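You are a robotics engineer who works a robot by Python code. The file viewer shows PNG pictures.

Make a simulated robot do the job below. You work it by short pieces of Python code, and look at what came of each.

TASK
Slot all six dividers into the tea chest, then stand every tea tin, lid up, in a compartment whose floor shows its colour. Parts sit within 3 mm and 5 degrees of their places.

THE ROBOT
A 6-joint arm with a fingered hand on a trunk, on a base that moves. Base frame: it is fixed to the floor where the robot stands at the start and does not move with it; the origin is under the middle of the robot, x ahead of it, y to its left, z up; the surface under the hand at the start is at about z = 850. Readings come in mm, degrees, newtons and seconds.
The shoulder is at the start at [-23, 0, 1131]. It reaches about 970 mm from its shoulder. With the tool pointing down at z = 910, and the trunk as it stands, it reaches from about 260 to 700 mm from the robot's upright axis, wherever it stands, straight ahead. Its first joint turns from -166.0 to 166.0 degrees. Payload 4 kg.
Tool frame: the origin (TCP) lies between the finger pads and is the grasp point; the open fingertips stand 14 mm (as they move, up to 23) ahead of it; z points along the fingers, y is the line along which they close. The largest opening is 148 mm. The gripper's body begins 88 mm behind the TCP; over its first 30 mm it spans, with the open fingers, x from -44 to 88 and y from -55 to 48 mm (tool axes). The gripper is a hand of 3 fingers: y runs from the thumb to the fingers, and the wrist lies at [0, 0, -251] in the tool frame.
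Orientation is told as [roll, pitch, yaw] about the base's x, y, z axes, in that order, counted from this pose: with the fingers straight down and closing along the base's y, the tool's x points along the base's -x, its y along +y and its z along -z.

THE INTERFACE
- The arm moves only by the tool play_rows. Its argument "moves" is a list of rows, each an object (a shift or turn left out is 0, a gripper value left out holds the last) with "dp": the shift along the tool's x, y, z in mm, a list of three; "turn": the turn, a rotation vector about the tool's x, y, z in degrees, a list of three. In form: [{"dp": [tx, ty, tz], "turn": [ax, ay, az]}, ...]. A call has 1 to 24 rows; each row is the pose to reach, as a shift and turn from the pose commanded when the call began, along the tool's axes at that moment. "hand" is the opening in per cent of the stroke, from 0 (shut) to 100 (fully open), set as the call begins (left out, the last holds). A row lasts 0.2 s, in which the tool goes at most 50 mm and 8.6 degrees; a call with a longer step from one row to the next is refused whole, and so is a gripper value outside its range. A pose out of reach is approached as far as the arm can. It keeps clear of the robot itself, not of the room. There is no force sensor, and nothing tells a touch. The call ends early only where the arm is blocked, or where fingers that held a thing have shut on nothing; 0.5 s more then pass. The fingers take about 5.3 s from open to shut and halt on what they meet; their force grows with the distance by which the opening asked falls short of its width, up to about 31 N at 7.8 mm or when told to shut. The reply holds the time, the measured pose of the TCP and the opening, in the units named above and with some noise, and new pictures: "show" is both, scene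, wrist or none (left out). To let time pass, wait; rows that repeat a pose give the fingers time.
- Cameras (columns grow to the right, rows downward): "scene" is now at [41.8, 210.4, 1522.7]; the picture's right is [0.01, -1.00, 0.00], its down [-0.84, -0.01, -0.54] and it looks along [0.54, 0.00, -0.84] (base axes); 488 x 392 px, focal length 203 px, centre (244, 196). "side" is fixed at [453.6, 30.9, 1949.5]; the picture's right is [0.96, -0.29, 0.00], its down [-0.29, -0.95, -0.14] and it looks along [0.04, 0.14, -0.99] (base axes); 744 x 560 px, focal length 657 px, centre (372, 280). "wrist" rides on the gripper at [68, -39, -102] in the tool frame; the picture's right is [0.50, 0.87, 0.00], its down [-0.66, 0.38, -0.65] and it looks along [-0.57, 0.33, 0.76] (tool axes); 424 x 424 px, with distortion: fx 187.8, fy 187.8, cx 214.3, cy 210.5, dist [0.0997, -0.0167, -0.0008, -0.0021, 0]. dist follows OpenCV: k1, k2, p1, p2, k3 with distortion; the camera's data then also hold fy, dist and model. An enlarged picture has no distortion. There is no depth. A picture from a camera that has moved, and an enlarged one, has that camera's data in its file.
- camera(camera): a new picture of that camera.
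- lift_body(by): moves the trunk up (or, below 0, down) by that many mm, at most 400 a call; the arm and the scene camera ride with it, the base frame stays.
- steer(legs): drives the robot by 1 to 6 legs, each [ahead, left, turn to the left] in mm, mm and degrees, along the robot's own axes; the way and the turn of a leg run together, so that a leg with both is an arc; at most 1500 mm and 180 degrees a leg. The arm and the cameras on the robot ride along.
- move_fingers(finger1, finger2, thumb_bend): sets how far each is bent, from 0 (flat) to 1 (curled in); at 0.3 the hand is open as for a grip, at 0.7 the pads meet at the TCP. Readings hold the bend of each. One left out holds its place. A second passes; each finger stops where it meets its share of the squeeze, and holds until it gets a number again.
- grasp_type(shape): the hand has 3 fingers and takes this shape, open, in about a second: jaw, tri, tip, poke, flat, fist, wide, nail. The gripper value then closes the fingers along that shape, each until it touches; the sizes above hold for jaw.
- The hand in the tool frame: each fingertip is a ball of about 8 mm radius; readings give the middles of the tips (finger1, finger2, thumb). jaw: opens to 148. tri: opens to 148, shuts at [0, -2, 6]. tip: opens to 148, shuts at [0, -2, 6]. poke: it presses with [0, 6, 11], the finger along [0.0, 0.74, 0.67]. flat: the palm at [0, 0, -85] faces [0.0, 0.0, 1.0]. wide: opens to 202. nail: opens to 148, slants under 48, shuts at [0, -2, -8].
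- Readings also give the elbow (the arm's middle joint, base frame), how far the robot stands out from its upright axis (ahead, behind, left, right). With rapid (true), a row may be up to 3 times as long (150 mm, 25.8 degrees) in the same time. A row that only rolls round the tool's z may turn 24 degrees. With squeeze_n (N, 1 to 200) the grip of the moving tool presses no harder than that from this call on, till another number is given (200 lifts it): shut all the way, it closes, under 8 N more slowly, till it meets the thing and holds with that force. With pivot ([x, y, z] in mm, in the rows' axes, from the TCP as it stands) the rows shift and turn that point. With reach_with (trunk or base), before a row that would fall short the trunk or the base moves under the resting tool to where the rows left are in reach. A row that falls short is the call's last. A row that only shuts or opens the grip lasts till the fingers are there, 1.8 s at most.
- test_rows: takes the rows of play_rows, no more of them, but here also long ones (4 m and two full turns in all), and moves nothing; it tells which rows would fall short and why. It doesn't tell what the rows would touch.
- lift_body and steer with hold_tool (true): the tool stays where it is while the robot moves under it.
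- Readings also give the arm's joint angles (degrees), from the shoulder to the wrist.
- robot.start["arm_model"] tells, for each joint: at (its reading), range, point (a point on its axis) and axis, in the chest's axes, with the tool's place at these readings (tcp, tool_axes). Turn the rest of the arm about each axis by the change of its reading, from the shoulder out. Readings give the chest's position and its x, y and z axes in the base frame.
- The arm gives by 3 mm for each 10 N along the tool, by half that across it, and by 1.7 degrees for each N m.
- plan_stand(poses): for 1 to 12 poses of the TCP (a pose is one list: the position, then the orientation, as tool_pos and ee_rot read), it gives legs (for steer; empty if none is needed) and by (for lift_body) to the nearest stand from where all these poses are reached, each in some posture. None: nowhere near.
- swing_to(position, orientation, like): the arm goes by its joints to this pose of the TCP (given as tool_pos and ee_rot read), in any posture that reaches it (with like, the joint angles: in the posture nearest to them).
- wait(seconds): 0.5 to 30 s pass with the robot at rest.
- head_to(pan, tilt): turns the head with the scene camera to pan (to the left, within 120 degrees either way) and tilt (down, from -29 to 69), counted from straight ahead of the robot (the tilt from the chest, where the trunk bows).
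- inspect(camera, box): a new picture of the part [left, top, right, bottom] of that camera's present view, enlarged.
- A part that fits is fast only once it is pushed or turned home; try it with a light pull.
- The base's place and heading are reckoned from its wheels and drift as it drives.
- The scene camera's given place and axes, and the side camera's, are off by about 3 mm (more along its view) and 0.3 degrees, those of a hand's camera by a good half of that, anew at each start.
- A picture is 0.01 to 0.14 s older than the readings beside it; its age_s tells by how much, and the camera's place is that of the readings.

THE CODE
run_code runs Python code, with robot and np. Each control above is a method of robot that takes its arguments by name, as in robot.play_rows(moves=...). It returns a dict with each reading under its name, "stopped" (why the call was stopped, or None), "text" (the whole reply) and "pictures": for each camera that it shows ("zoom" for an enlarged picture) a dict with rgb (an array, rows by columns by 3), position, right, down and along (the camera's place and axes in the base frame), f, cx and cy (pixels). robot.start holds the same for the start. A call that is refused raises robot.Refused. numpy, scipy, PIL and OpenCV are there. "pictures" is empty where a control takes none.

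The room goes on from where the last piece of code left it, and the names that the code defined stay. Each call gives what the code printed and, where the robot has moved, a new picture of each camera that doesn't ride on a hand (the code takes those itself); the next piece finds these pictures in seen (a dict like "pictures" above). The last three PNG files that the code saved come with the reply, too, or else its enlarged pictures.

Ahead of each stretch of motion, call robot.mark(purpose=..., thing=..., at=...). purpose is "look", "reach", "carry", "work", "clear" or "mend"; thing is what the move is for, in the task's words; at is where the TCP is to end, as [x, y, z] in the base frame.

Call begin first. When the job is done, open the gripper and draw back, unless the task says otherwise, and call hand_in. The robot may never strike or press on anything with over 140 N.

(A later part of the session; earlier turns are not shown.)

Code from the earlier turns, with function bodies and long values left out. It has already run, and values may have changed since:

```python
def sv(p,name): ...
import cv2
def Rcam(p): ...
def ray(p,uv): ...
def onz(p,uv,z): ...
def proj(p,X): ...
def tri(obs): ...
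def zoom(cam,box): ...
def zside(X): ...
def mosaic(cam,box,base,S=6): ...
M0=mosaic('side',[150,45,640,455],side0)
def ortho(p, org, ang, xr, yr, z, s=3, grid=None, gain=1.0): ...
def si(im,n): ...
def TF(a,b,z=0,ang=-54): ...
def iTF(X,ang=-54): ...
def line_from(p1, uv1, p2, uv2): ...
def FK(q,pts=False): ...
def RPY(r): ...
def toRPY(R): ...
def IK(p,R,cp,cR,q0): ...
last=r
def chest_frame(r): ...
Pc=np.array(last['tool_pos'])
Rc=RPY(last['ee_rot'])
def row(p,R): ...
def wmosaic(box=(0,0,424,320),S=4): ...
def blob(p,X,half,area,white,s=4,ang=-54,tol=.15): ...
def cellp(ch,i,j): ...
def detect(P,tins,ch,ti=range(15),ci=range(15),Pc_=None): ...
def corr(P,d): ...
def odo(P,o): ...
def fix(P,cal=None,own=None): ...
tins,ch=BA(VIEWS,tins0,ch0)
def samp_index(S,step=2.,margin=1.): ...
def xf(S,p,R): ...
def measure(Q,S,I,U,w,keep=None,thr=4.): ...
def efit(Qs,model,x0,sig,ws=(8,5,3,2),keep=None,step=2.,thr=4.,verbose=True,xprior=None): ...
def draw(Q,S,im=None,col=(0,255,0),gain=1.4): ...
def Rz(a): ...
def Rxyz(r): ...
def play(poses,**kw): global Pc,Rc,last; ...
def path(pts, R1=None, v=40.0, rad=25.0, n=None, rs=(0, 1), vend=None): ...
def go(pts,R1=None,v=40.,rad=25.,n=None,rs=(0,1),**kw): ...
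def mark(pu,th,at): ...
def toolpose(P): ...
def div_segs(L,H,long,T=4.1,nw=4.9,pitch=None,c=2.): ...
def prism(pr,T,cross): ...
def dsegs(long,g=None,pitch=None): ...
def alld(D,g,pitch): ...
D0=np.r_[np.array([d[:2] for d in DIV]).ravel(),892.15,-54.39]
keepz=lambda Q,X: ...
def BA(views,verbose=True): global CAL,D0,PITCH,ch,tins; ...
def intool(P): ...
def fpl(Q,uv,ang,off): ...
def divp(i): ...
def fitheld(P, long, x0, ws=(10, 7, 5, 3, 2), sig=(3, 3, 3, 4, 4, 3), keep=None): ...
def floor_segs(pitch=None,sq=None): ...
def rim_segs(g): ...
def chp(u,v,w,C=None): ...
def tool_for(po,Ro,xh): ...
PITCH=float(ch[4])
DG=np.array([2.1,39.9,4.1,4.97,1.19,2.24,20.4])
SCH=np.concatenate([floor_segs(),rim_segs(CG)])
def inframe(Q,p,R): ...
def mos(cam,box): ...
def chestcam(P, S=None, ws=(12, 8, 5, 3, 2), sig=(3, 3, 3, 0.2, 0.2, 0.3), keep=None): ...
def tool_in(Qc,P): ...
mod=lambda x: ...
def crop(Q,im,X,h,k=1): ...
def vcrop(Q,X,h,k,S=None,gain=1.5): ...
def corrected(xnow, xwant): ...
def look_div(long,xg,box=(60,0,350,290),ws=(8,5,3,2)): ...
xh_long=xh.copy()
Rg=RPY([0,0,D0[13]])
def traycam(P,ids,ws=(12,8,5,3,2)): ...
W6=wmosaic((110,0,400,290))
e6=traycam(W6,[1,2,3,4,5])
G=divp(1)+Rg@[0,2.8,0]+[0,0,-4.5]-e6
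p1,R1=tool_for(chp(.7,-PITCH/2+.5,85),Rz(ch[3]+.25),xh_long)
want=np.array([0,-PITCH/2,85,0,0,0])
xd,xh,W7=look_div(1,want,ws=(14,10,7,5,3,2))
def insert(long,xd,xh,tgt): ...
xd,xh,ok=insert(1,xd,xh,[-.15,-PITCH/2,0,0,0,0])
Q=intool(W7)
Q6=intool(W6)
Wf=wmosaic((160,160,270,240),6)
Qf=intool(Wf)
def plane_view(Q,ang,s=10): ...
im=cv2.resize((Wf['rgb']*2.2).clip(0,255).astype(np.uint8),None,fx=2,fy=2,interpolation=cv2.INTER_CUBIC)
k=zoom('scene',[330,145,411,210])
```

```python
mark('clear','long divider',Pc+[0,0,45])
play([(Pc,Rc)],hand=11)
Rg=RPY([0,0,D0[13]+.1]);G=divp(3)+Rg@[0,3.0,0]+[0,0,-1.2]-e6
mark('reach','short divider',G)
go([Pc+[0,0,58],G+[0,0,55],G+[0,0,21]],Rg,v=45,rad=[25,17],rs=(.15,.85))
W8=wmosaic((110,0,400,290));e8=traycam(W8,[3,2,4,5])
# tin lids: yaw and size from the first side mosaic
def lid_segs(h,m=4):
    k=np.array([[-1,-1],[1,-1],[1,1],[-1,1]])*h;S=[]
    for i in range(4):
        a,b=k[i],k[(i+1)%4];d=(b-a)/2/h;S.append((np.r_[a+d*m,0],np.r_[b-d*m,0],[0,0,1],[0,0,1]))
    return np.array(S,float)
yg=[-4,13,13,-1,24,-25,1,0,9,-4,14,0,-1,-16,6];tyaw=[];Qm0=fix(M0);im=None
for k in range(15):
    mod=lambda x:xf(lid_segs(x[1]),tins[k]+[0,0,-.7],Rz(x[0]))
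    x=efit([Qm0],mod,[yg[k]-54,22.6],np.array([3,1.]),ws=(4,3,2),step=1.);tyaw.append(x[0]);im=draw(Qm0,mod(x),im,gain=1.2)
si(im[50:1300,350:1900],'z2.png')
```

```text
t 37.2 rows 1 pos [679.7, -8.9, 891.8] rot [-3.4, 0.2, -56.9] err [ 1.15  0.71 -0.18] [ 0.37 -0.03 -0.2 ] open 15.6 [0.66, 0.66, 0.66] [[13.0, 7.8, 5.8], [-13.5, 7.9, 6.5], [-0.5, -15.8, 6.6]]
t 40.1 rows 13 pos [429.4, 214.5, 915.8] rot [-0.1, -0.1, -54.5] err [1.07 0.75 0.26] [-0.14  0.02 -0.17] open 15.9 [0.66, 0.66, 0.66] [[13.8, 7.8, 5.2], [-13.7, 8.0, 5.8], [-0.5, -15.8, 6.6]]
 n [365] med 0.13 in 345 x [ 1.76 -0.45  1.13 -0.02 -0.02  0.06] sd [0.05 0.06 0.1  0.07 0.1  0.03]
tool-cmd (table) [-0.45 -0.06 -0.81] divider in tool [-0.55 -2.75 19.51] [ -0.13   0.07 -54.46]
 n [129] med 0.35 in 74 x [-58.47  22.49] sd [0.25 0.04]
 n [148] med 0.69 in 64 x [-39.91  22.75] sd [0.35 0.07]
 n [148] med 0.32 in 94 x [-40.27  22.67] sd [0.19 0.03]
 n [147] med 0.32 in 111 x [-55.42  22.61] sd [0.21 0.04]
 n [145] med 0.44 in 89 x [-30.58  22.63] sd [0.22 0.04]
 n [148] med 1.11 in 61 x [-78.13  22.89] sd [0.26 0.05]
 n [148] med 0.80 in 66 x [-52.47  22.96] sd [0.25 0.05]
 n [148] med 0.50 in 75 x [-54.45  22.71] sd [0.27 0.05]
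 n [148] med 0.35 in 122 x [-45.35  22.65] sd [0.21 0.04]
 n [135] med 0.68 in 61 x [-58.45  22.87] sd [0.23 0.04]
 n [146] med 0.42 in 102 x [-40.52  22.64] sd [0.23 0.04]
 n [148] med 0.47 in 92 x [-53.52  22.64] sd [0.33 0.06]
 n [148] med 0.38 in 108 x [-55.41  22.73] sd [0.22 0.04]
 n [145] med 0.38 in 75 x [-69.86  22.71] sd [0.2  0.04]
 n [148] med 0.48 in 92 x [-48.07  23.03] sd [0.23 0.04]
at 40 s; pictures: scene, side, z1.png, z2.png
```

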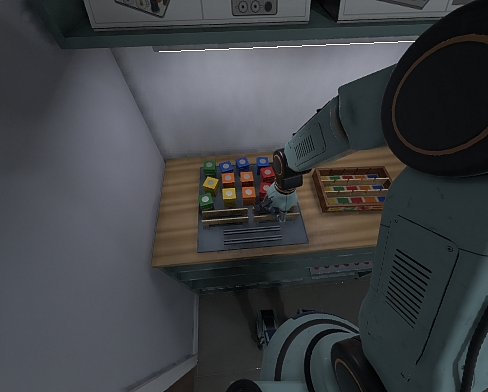

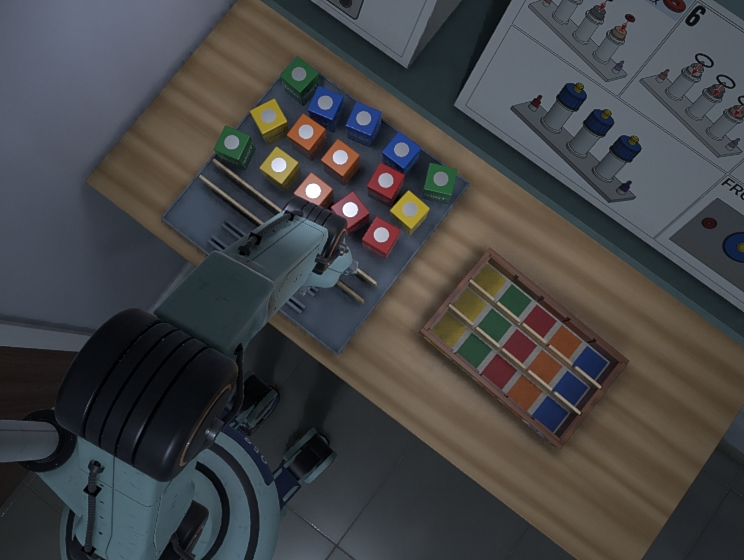

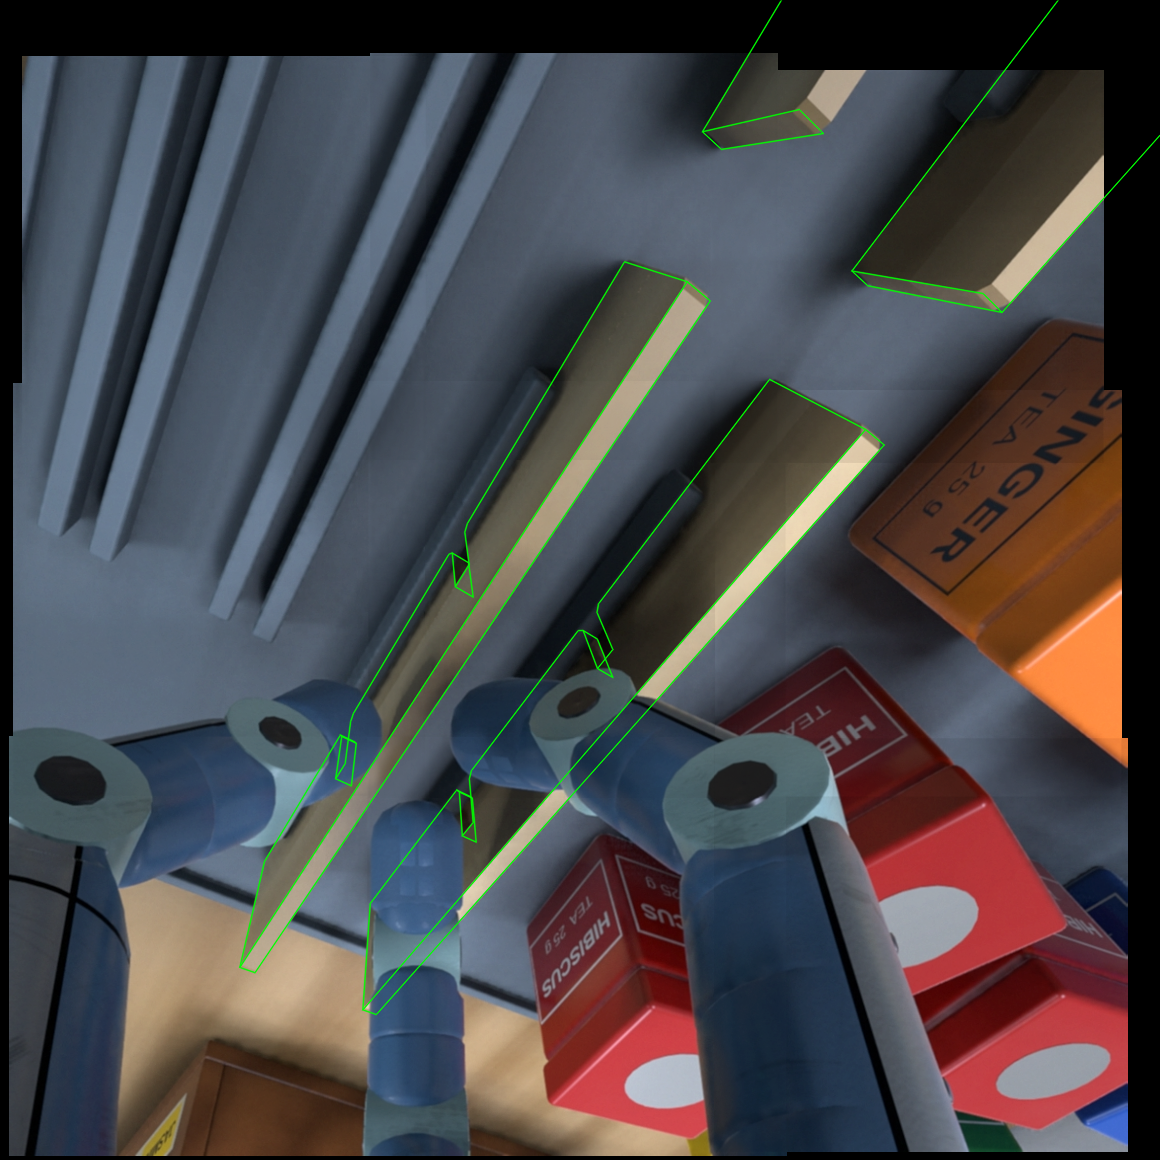

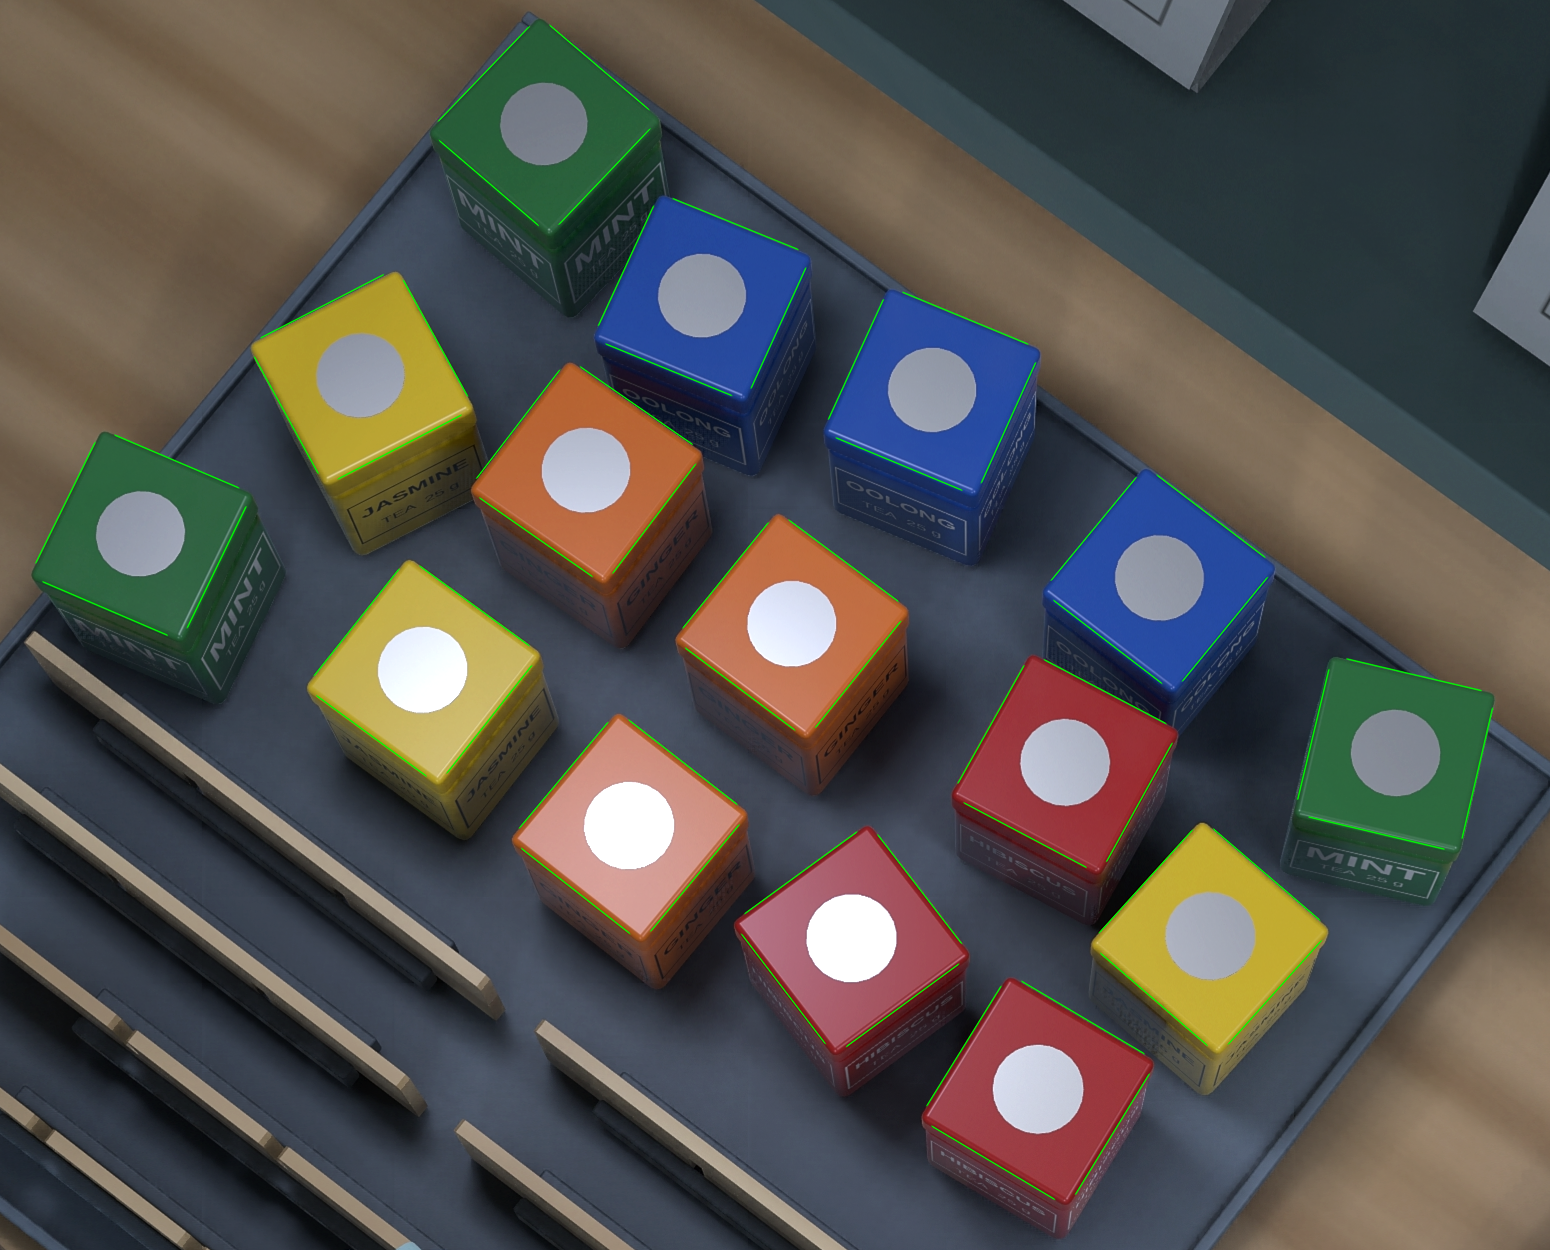

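```python
EC=np.array([1.2,1.2])
def dsegs(long,g=None,pitch=None,ec=None):
    e,H,T,nw,cw,cd,nd=DG if g is None else g;pitch=pitch or PITCH;L=(5 if long else 3)*pitch+e;c,d=EC if ec is None else ec
    pr=[(-L/2+c,-H),(-L/2,-H+d),(-L/2,-d),(-L/2+c,0)]
    if long:
        for k in np.array([-1.5,-.5,.5,1.5])*pitch: pr+=[(k-nw/2-cw,0),(k-nw/2,-cd),(k-nw/2,-nd),(k+nw/2,-nd),(k+nw/2,-cd),(k+nw/2+cw,0)]
    pr+=[(L/2-c,0),(L/2,-d),(L/2,-H+d),(L/2-c,-H)]
    if not long:
        for k in np.array([.5,-.5])*pitch: pr+=[(k+nw/2+cw,-H),(k+nw/2,-H+cd),(k+nw/2,-H+nd),(k-nw/2,-H+nd),(k-nw/2,-H+cd),(k-nw/2-cw,-H)]
    return prism(pr,T,True)
e8=traycam(W8,[3,2,4,5])
G=divp(3)+Rg@[0,3.2,0]+[0,0,-1.2]-e8
go([G],Rg,v=10)
play([(Pc,Rc)],hand=0,squeeze_n=14)
xh_s=np.array([0,-3.6,-2,-3,.2,.1])
def carry_short(u,lift=72):
    p1,R1=tool_for(chp(u+.6,.3,86),Rz(ch[3]-90+.1),xh_s)
    mark('carry','short divider',p1-[0,0,44]);z=Pc[2]+lift
    go([Pc+[0,0,lift],np.r_[p1[:2],z],p1],R1,v=42,rad=[12,18],rs=(.17,.95))
    return look_div(0,np.array([u,0,86,0,0,-90.]),ws=(14,10,7,5,3,2))
xd,xh,W9=carry_short(1.5*PITCH)
```

```text
n [386] med 0.13 in 357 x [ 1.75 -0.44  1.15 -0.03 -0.03  0.06] sd [0.04 0.05 0.09 0.07 0.1  0.03]
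tool-cmd (table) [-0.44 -0.05 -0.83] divider in tool [-0.54 -2.76 19.49] [ -0.14   0.08 -54.45]
t 41.1 rows 3 pos [429.5, 213.1, 895.0] rot [0.0, 0.0, -54.5] err [ 0.56 -0.47  0.14] [ 0.    0.   -0.17] open 15.9 [0.66, 0.66, 0.66] [[13.8, 7.8, 5.2], [-13.7, 8.0, 5.8], [-0.5, -15.8, 6.6]]
t 42.5 rows 1 pos [429.3, 213.0, 895.1] rot [-0.1, 0.0, -54.5] err [ 0.36 -0.57  0.24] [-0.06  0.08 -0.17] open 4.5 [0.71, 0.71, 0.68] [[5.0, 3.2, 5.5], [-5.8, 4.4, 4.0], [-0.5, -9.6, 6.1]]
t 47.0 rows 20 pos [744.1, -68.0, 941.7] rot [-3.2, -0.2, -147.0] err [ 1.23 -1.    0.03] [ 0.16  0.11 -0.16] open 4.4 [0.71, 0.71, 0.68] [[5.0, 3.2, 5.5], [-5.8, 4.4, 4.0], [-0.5, -9.6, 6.1]]
 n [931] med 0.29 in 796 x [ 1.05  0.02  0.71 -0.08 -0.02  0.08] sd [0.02 0.02 0.04 0.03 0.04 0.01]
 n [566] med 0.13 in 532 x [ 79.31  -0.55  86.22   0.31   0.08 -90.2 ] sd [0.04 0.04 0.14 0.05 0.08 0.02]
tool-cmd (chest) [-0.29 -1.17 -0.33] held [ 0.3  -3.97 -2.53 -3.41  0.37  0.19] 
bottom ends [79.81 79.89 46.34] [ 79.25 -80.88  46.11]
at 47 s; pictures: scene, side, z1.png
```

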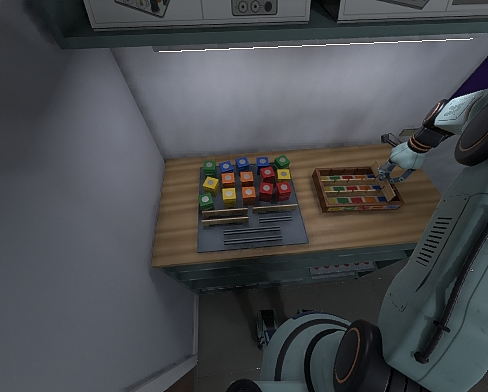

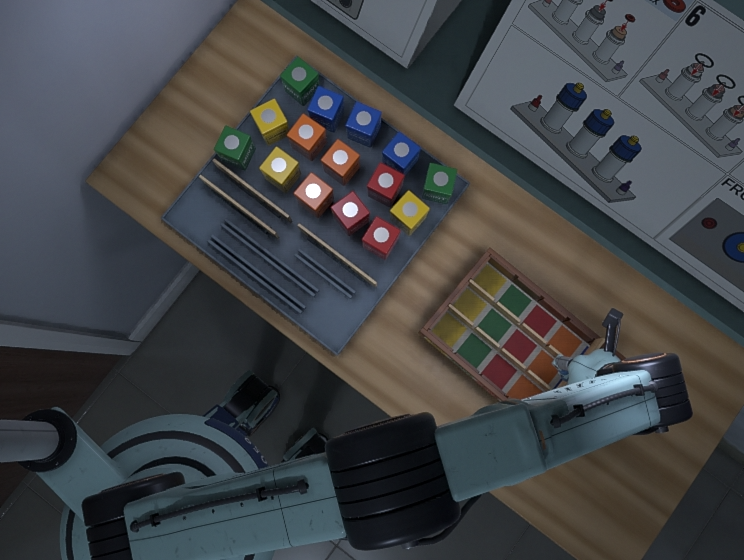

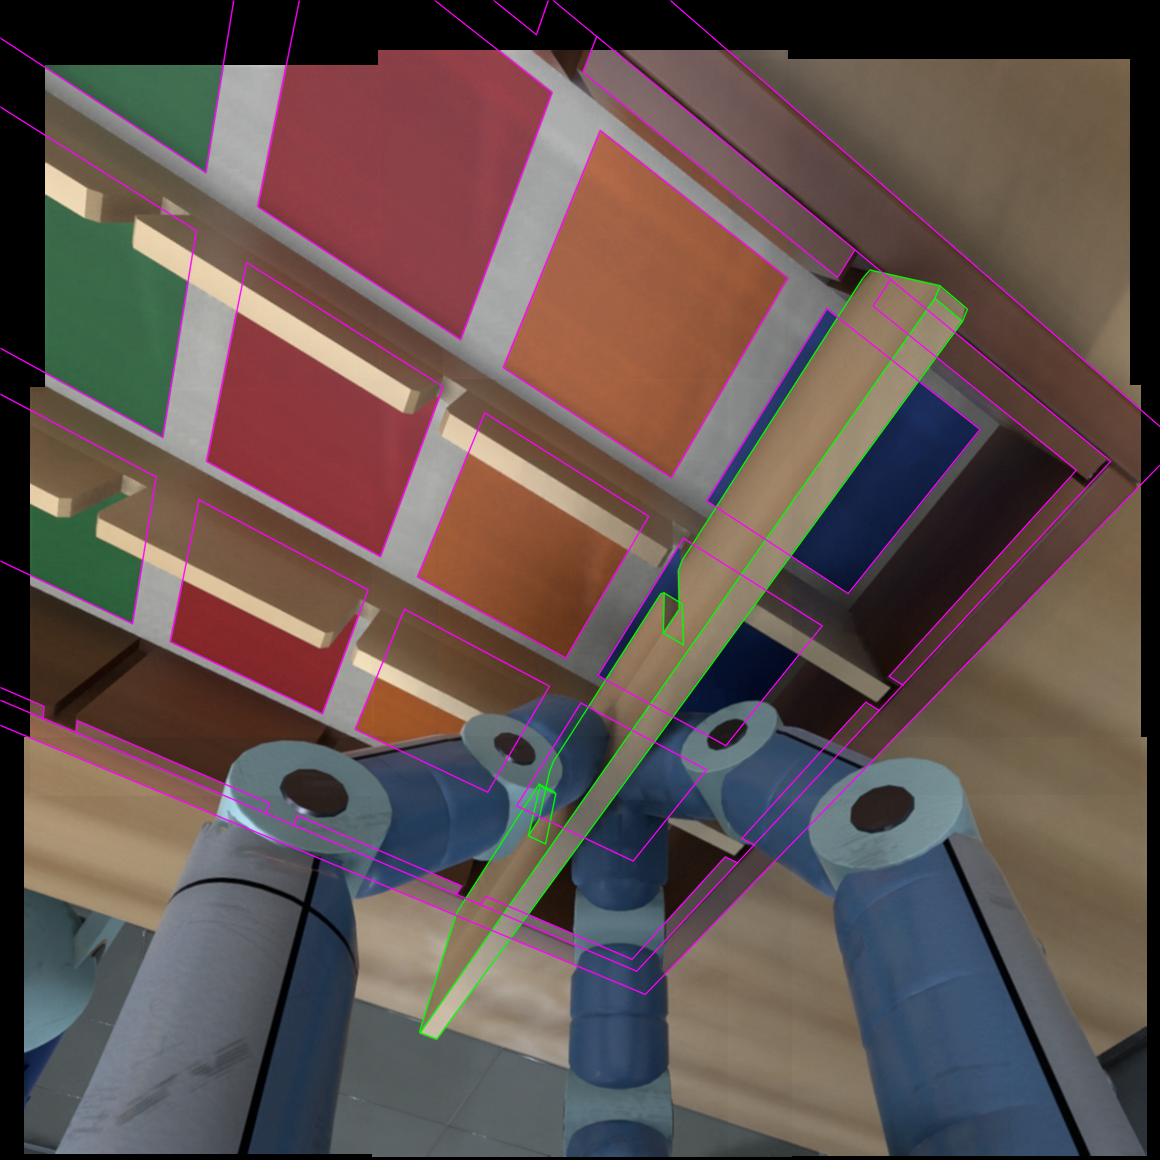

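```python
Qw,_=chestcam(W9);S=dsegs(1);PL=[]
for v in (PITCH/2,-PITCH/2):
    x=efit([Qw],lambda x:xf(S,x[:3],Rxyz(x[3:])),[-.4,v,39.7,0,0,0],np.array([1,1,.05,1,.02,.3]),ws=(4,3,2),step=1.);PL.append(x)
def tops(S): return S[(S[:,0,2]>30)&(S[:,1,2]>30)]
SCH0=SCH.copy();SCH=np.concatenate([SCH0]+[tops(xf(S,x[:3],Rxyz(x[3:]))) for x in PL])
def insert_s(xd,xh,u):
    w=np.array([u-.2,0.05,0,0,0,-90.]);ps=[]
    for z in (min(xd[2]-.7,84.5),82,79,75,70,65,61,58,55.5,54): w[2]=z;ps.append(corrected(xd,w))
    play(ps)
    x2,h2,W=look_div(0,w)
    if abs(x2[2]-54)>1.3 or abs(h2[2]-xh[2])>.9 or abs(h2[4]-xh[4])>.9: print('NOT FREE');return x2,h2,False
    w[2]=40.;p,R=corrected(x2,w);go([p],R,n=4)
    x3,h3,W=look_div(0,w)
    return x3,h3,abs(x3[2]-39.7)<1.5
xd,xh,ok=insert_s(xd,xh,1.5*PITCH);print(ok)
```

```text
n [931] med 0.29 in 796 x [ 1.05  0.02  0.71 -0.08 -0.02  0.08] sd [0.02 0.02 0.04 0.03 0.04 0.01]
 n [625] med 0.12 in 596 x [-0.28 26.19 39.75 -0.08  0.01 -0.02] sd [0.03 0.03 0.09 0.03 0.04 0.02]
 n [522] med 0.14 in 474 x [ -0.58 -26.2   39.79  -0.24  -0.    -0.03] sd [0.04 0.08 0.13 0.05 0.04 0.03]
t 49.1 rows 10 pos [743.6, -67.3, 909.6] rot [-3.2, -0.2, -147.0] err [ 0.32 -0.79  0.18] [-0.06 -0.13 -0.36] open 4.6 [0.71, 0.71, 0.68] [[5.0, 3.2, 5.5], [-5.8, 4.4, 4.0], [-0.5, -9.6, 6.1]]
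 n [1013] med 0.41 in 708 x [ 0.64  0.27  0.61 -0.1   0.02  0.  ] sd [0.02 0.02 0.04 0.02 0.03 0.01]
 n [501] med 0.13 in 460 x [ 78.91   0.3   54.28   0.41  -0.85 -89.97] sd [0.05 0.06 0.18 0.05 0.16 0.05]
tool-cmd (chest) [-0.38 -1.19 -0.21] held [ 0.56 -4.09 -2.71 -3.47 -0.58  0.04] 
bottom ends [79.15 80.08 13.09] [ 79.24 -80.68  15.48]
NOT FREE
False
at 49 s; pictures: scene, side, z1.png
```

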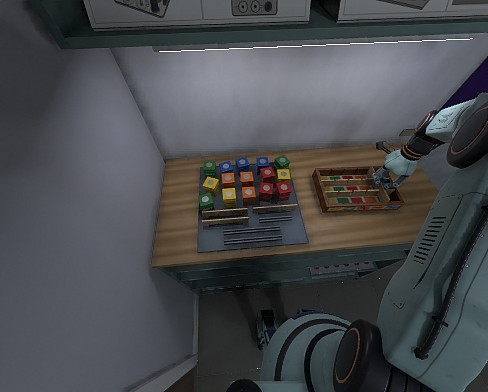

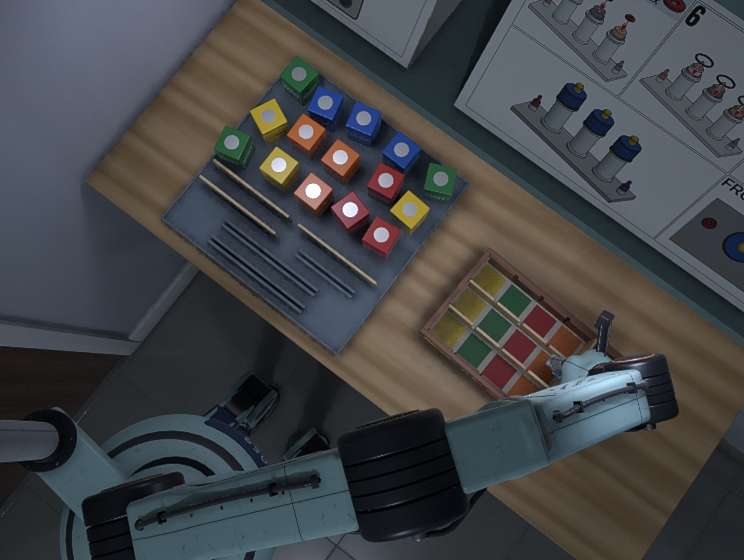

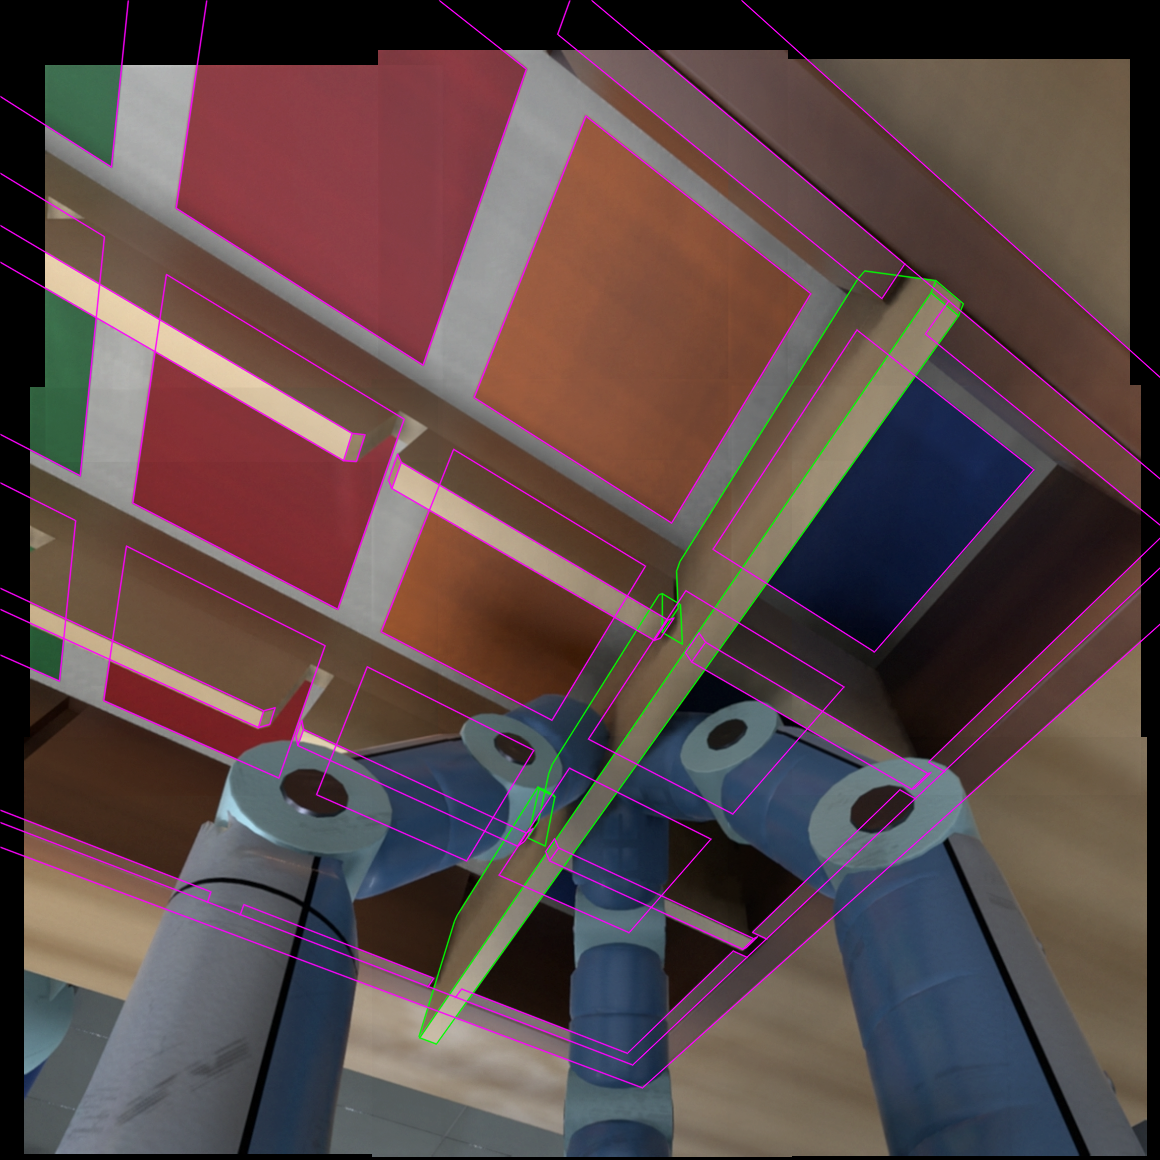

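```python
w=np.array([1.5*PITCH-.3,.05,40.,.3,-.3,-90]);p,R=corrected(xd,w);go([p],R,n=4)
xd,xh,W=look_div(0,w)
```

```text
t 50.2 rows 4 pos [744.2, -66.9, 899.3] rot [-3.5, 0.2, -147.0] err [ 1.04 -0.17  4.16] [ 0.03  0.11 -0.33] open 4.6 [0.71, 0.71, 0.68] [[5.0, 3.2, 5.5], [-5.8, 4.4, 4.0], [-0.5, -9.6, 6.1]]
 n [858] med 0.48 in 554 x [ 0.72  0.36  0.54 -0.04  0.04  0.01] sd [0.02 0.02 0.04 0.03 0.03 0.02]
 n [490] med 0.17 in 439 x [ 78.84   0.28  42.8    0.12  -0.4  -89.8 ] sd [0.1  0.13 0.36 0.07 0.18 0.05]
tool-cmd (chest) [-0.84 -0.45  3.6 ] held [ 0.05 -3.78 -1.7  -3.47 -0.59 -0.16] 
bottom ends [78.64 80.38  2.23] [ 79.21 -80.38   3.36]
at 50 s; pictures: scene, side, z1.png
```

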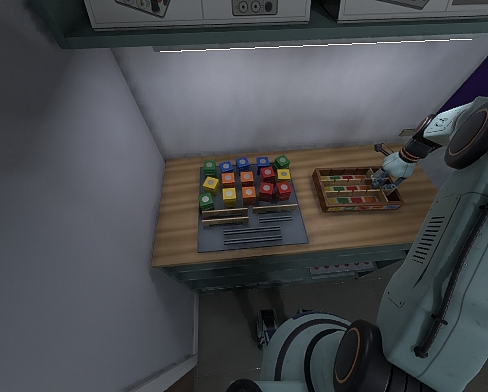

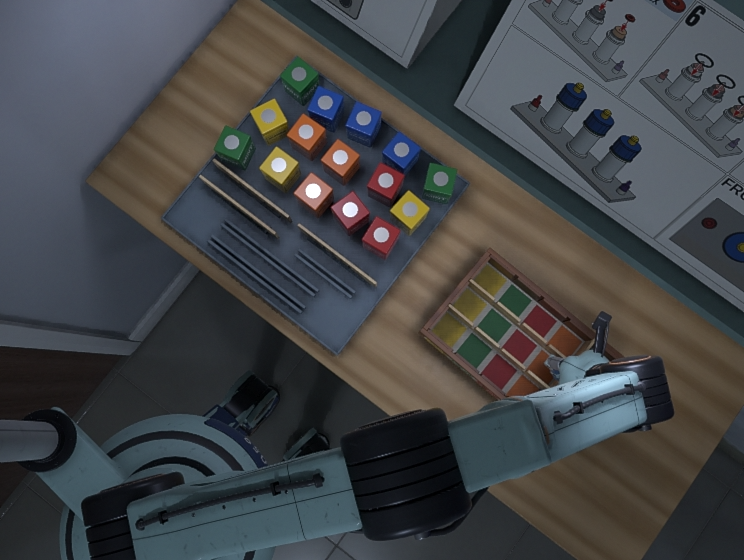

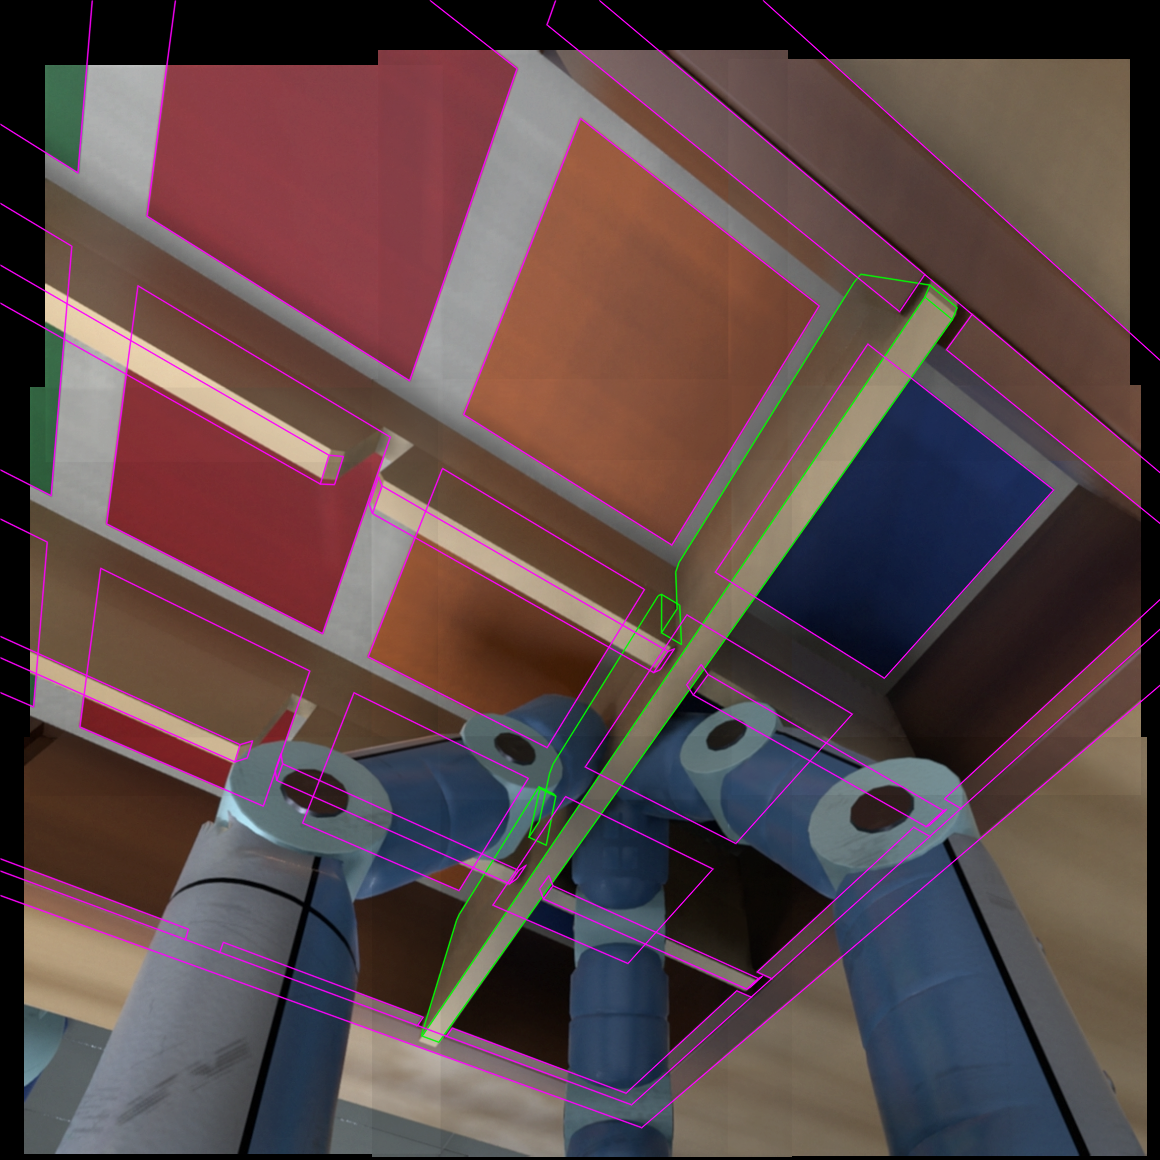

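```python
mark('clear','short divider',Pc+[0,0,24])
play([(Pc+[0,0,z],Rc) for z in (5,7.5,10,13,18,24)],hand=10)
w=np.array([1.5*PITCH-.3,.05,39.7,0,0,-90]);xd,xh,W=look_div(0,w)
```

```text
t 51.7 rows 6 pos [743.5, -66.6, 919.2] rot [-3.6, 0.2, -147.0] err [0.34 0.13 0.06] [ 0.11  0.17 -0.33] open 14.1 [0.66, 0.66, 0.66] [[11.7, 8.8, 6.0], [-12.9, 7.9, 6.3], [0.5, -15.9, 5.7]]
 n [1128] med 0.36 in 820 x [ 0.91  0.71 -0.03 -0.02  0.01  0.01] sd [0.02 0.02 0.04 0.02 0.03 0.01]
 n [477] med 0.19 in 440 x [ 78.74  -0.4   40.27   1.39   1.05 -89.76] sd [0.09 0.1  0.38 0.07 0.31 0.07]
tool-cmd (chest) [-1.13 -1.21  0.04] held [ 0.04 -2.18 21.23 -4.92  0.8  -0.26] 
bottom ends [79.38 80.71  1.76] [ 80.05 -80.04  -1.17]
at 52 s; pictures: scene, side, z1.png
```

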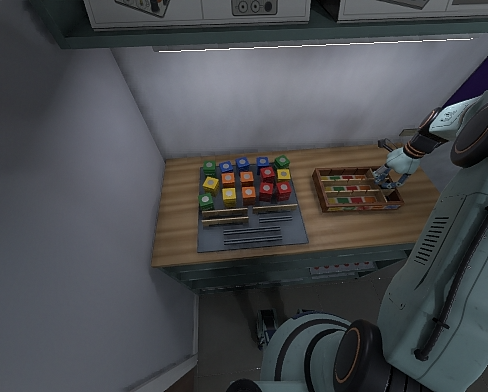

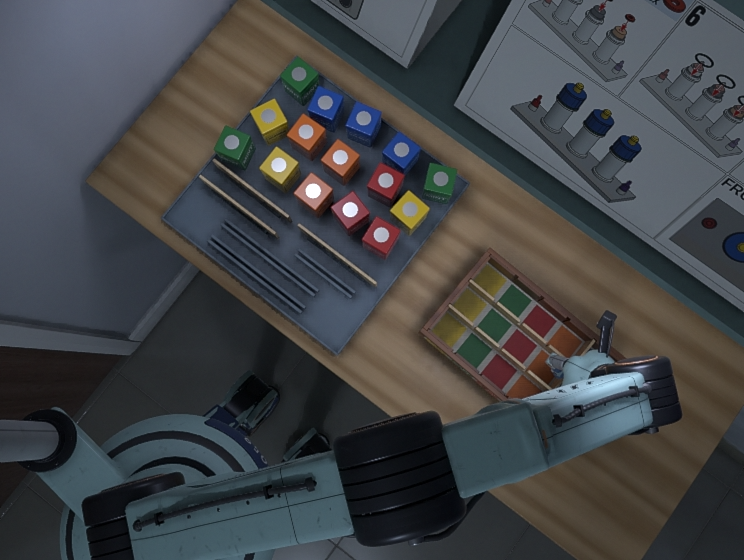

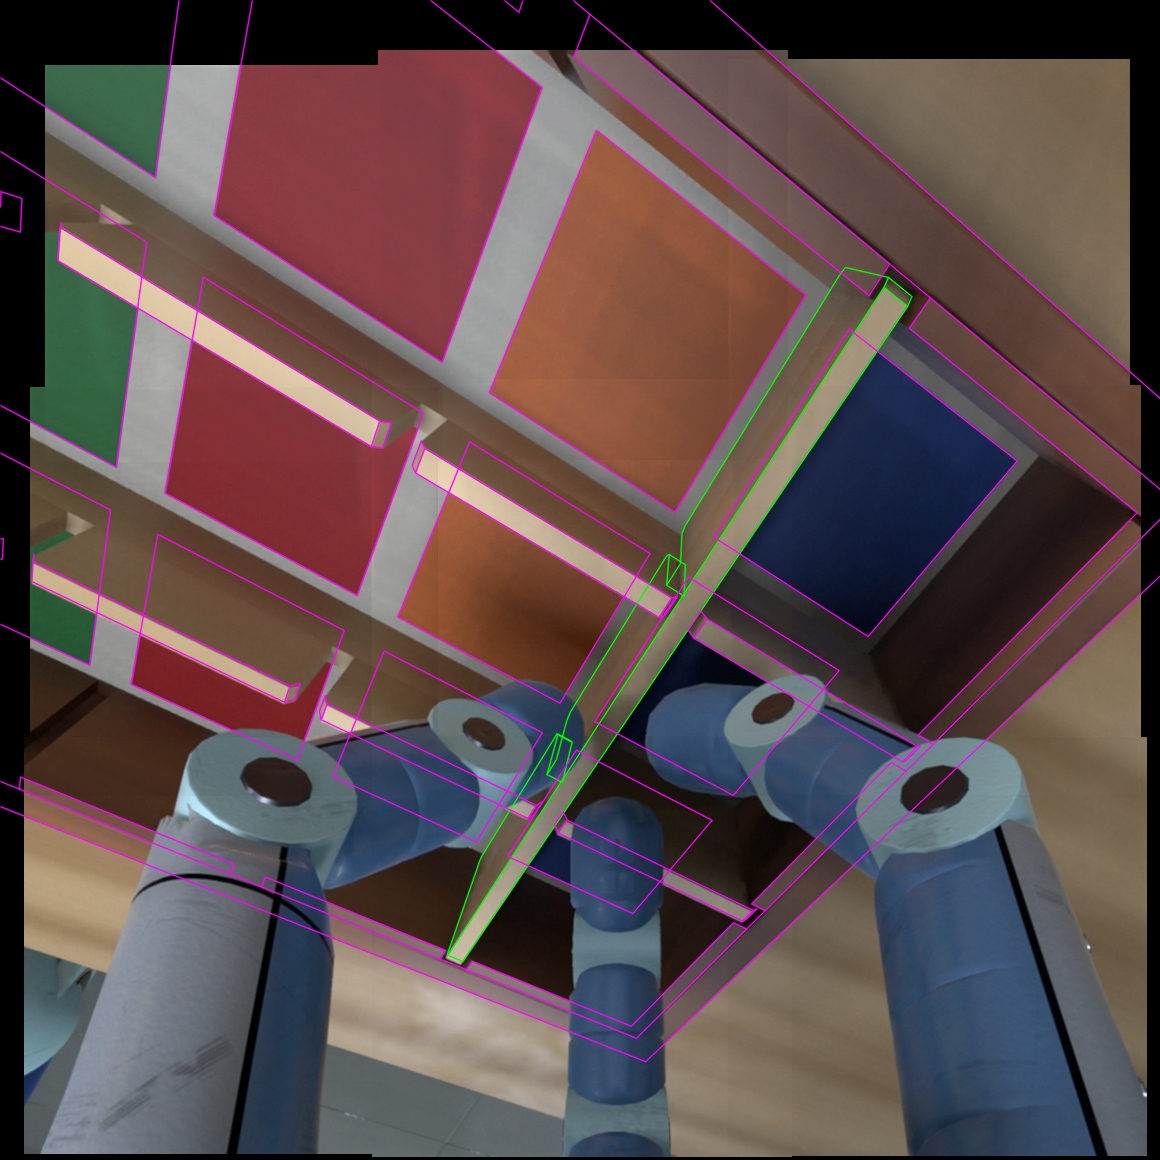

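```python
G=divp(2)+Rg@[0,3.2,0]+[0,0,-.8]-e6
mark('reach','short divider',G)
go([Pc+[0,0,38],G+[0,0,60],G+[0,0,21]],Rg,v=47,rad=[19,19],rs=(.05,.9))
W=wmosaic((110,0,400,290));e9=traycam(W,[2,4,5])
def check_chest(us):
    Qm,xm=chestcam(mos('side',[415,240,640,450]),S=SCH0,ws=(3,2),sig=(1,1,.01,.001,.001,.3));Qn,_=chestcam(mos('scene',[305,155,410,220]),S=SCH0,ws=(3,2),sig=(1,1,.01,.001,.001,.3))
    out=[]
    for long,x0 in [(1,[-.3,v,39.7,0,0,0]) for v in (PITCH/2,-PITCH/2)]+[(0,[u*PITCH,0,39.7,0,0,-90]) for u in us]:
        S=dsegs(long);S=S[(S[:,0,2]>-5)&(S[:,1,2]>-5)]
        out.append(efit([Qm,Qn],lambda x:xf(S,x[:3],Rxyz(x[3:])),x0,np.array([1,1,3,.05,2,.5]),ws=(3,2,2),step=1.))
    si(vcrop(Qn,[0,0,30],290,2.2,gain=1.7)[250:1000],'z2.png');return out,Qm,Qn
_=check_chest([1.5])
```

```text
t 55.9 rows 20 pos [324.4, 361.2, 915.8] rot [0.0, 0.1, -54.4] err [ 0.37  1.3  -0.14] [ 0.08  0.06 -0.07] open 14.2 [0.66, 0.66, 0.66] [[13.0, 8.1, 5.2], [-12.9, 7.9, 6.3], [0.5, -15.9, 5.7]]
 n [449] med 0.17 in 408 x [ 1.12  0.37 -0.05 -0.06  0.07  0.01] sd [0.03 0.06 0.13 0.06 0.12 0.03]
tool-cmd (table) [ 0.81  0.49 -0.77] divider in tool [ 0.72 -3.67 19.92] [  0.34   0.05 -54.5 ]
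 n [2152] med 0.22 in 1994 x [ 0.03 -0.04  0.   -0.   -0.   -0.03] sd [0.01 0.01 0.02 0.   0.   0.01]
 n [69] med 0.87 in 30 x [-0.04 -0.8  -0.    0.   -0.    0.32] sd [0.35 0.3  0.02 0.   0.   0.2 ]
 n [580, 37] med 0.11 in 571 x [-0.18 26.29 39.23  0.01 -0.03 -0.01] sd [0.08 0.11 0.51 0.11 0.26 0.05]
 n [580, 31] med 0.12 in 578 x [ -0.55 -26.7   39.89   0.01  -0.    -0.02] sd [0.14 0.18 1.11 0.11 0.4  0.06]
 n [337, 3] med 0.14 in 333 x [ 78.41  -0.79  41.77   0.01   0.38 -89.91] sd [0.14 0.19 0.6  0.11 0.45 0.1 ]
at 56 s; pictures: scene, side, z1.png, z2.png
```

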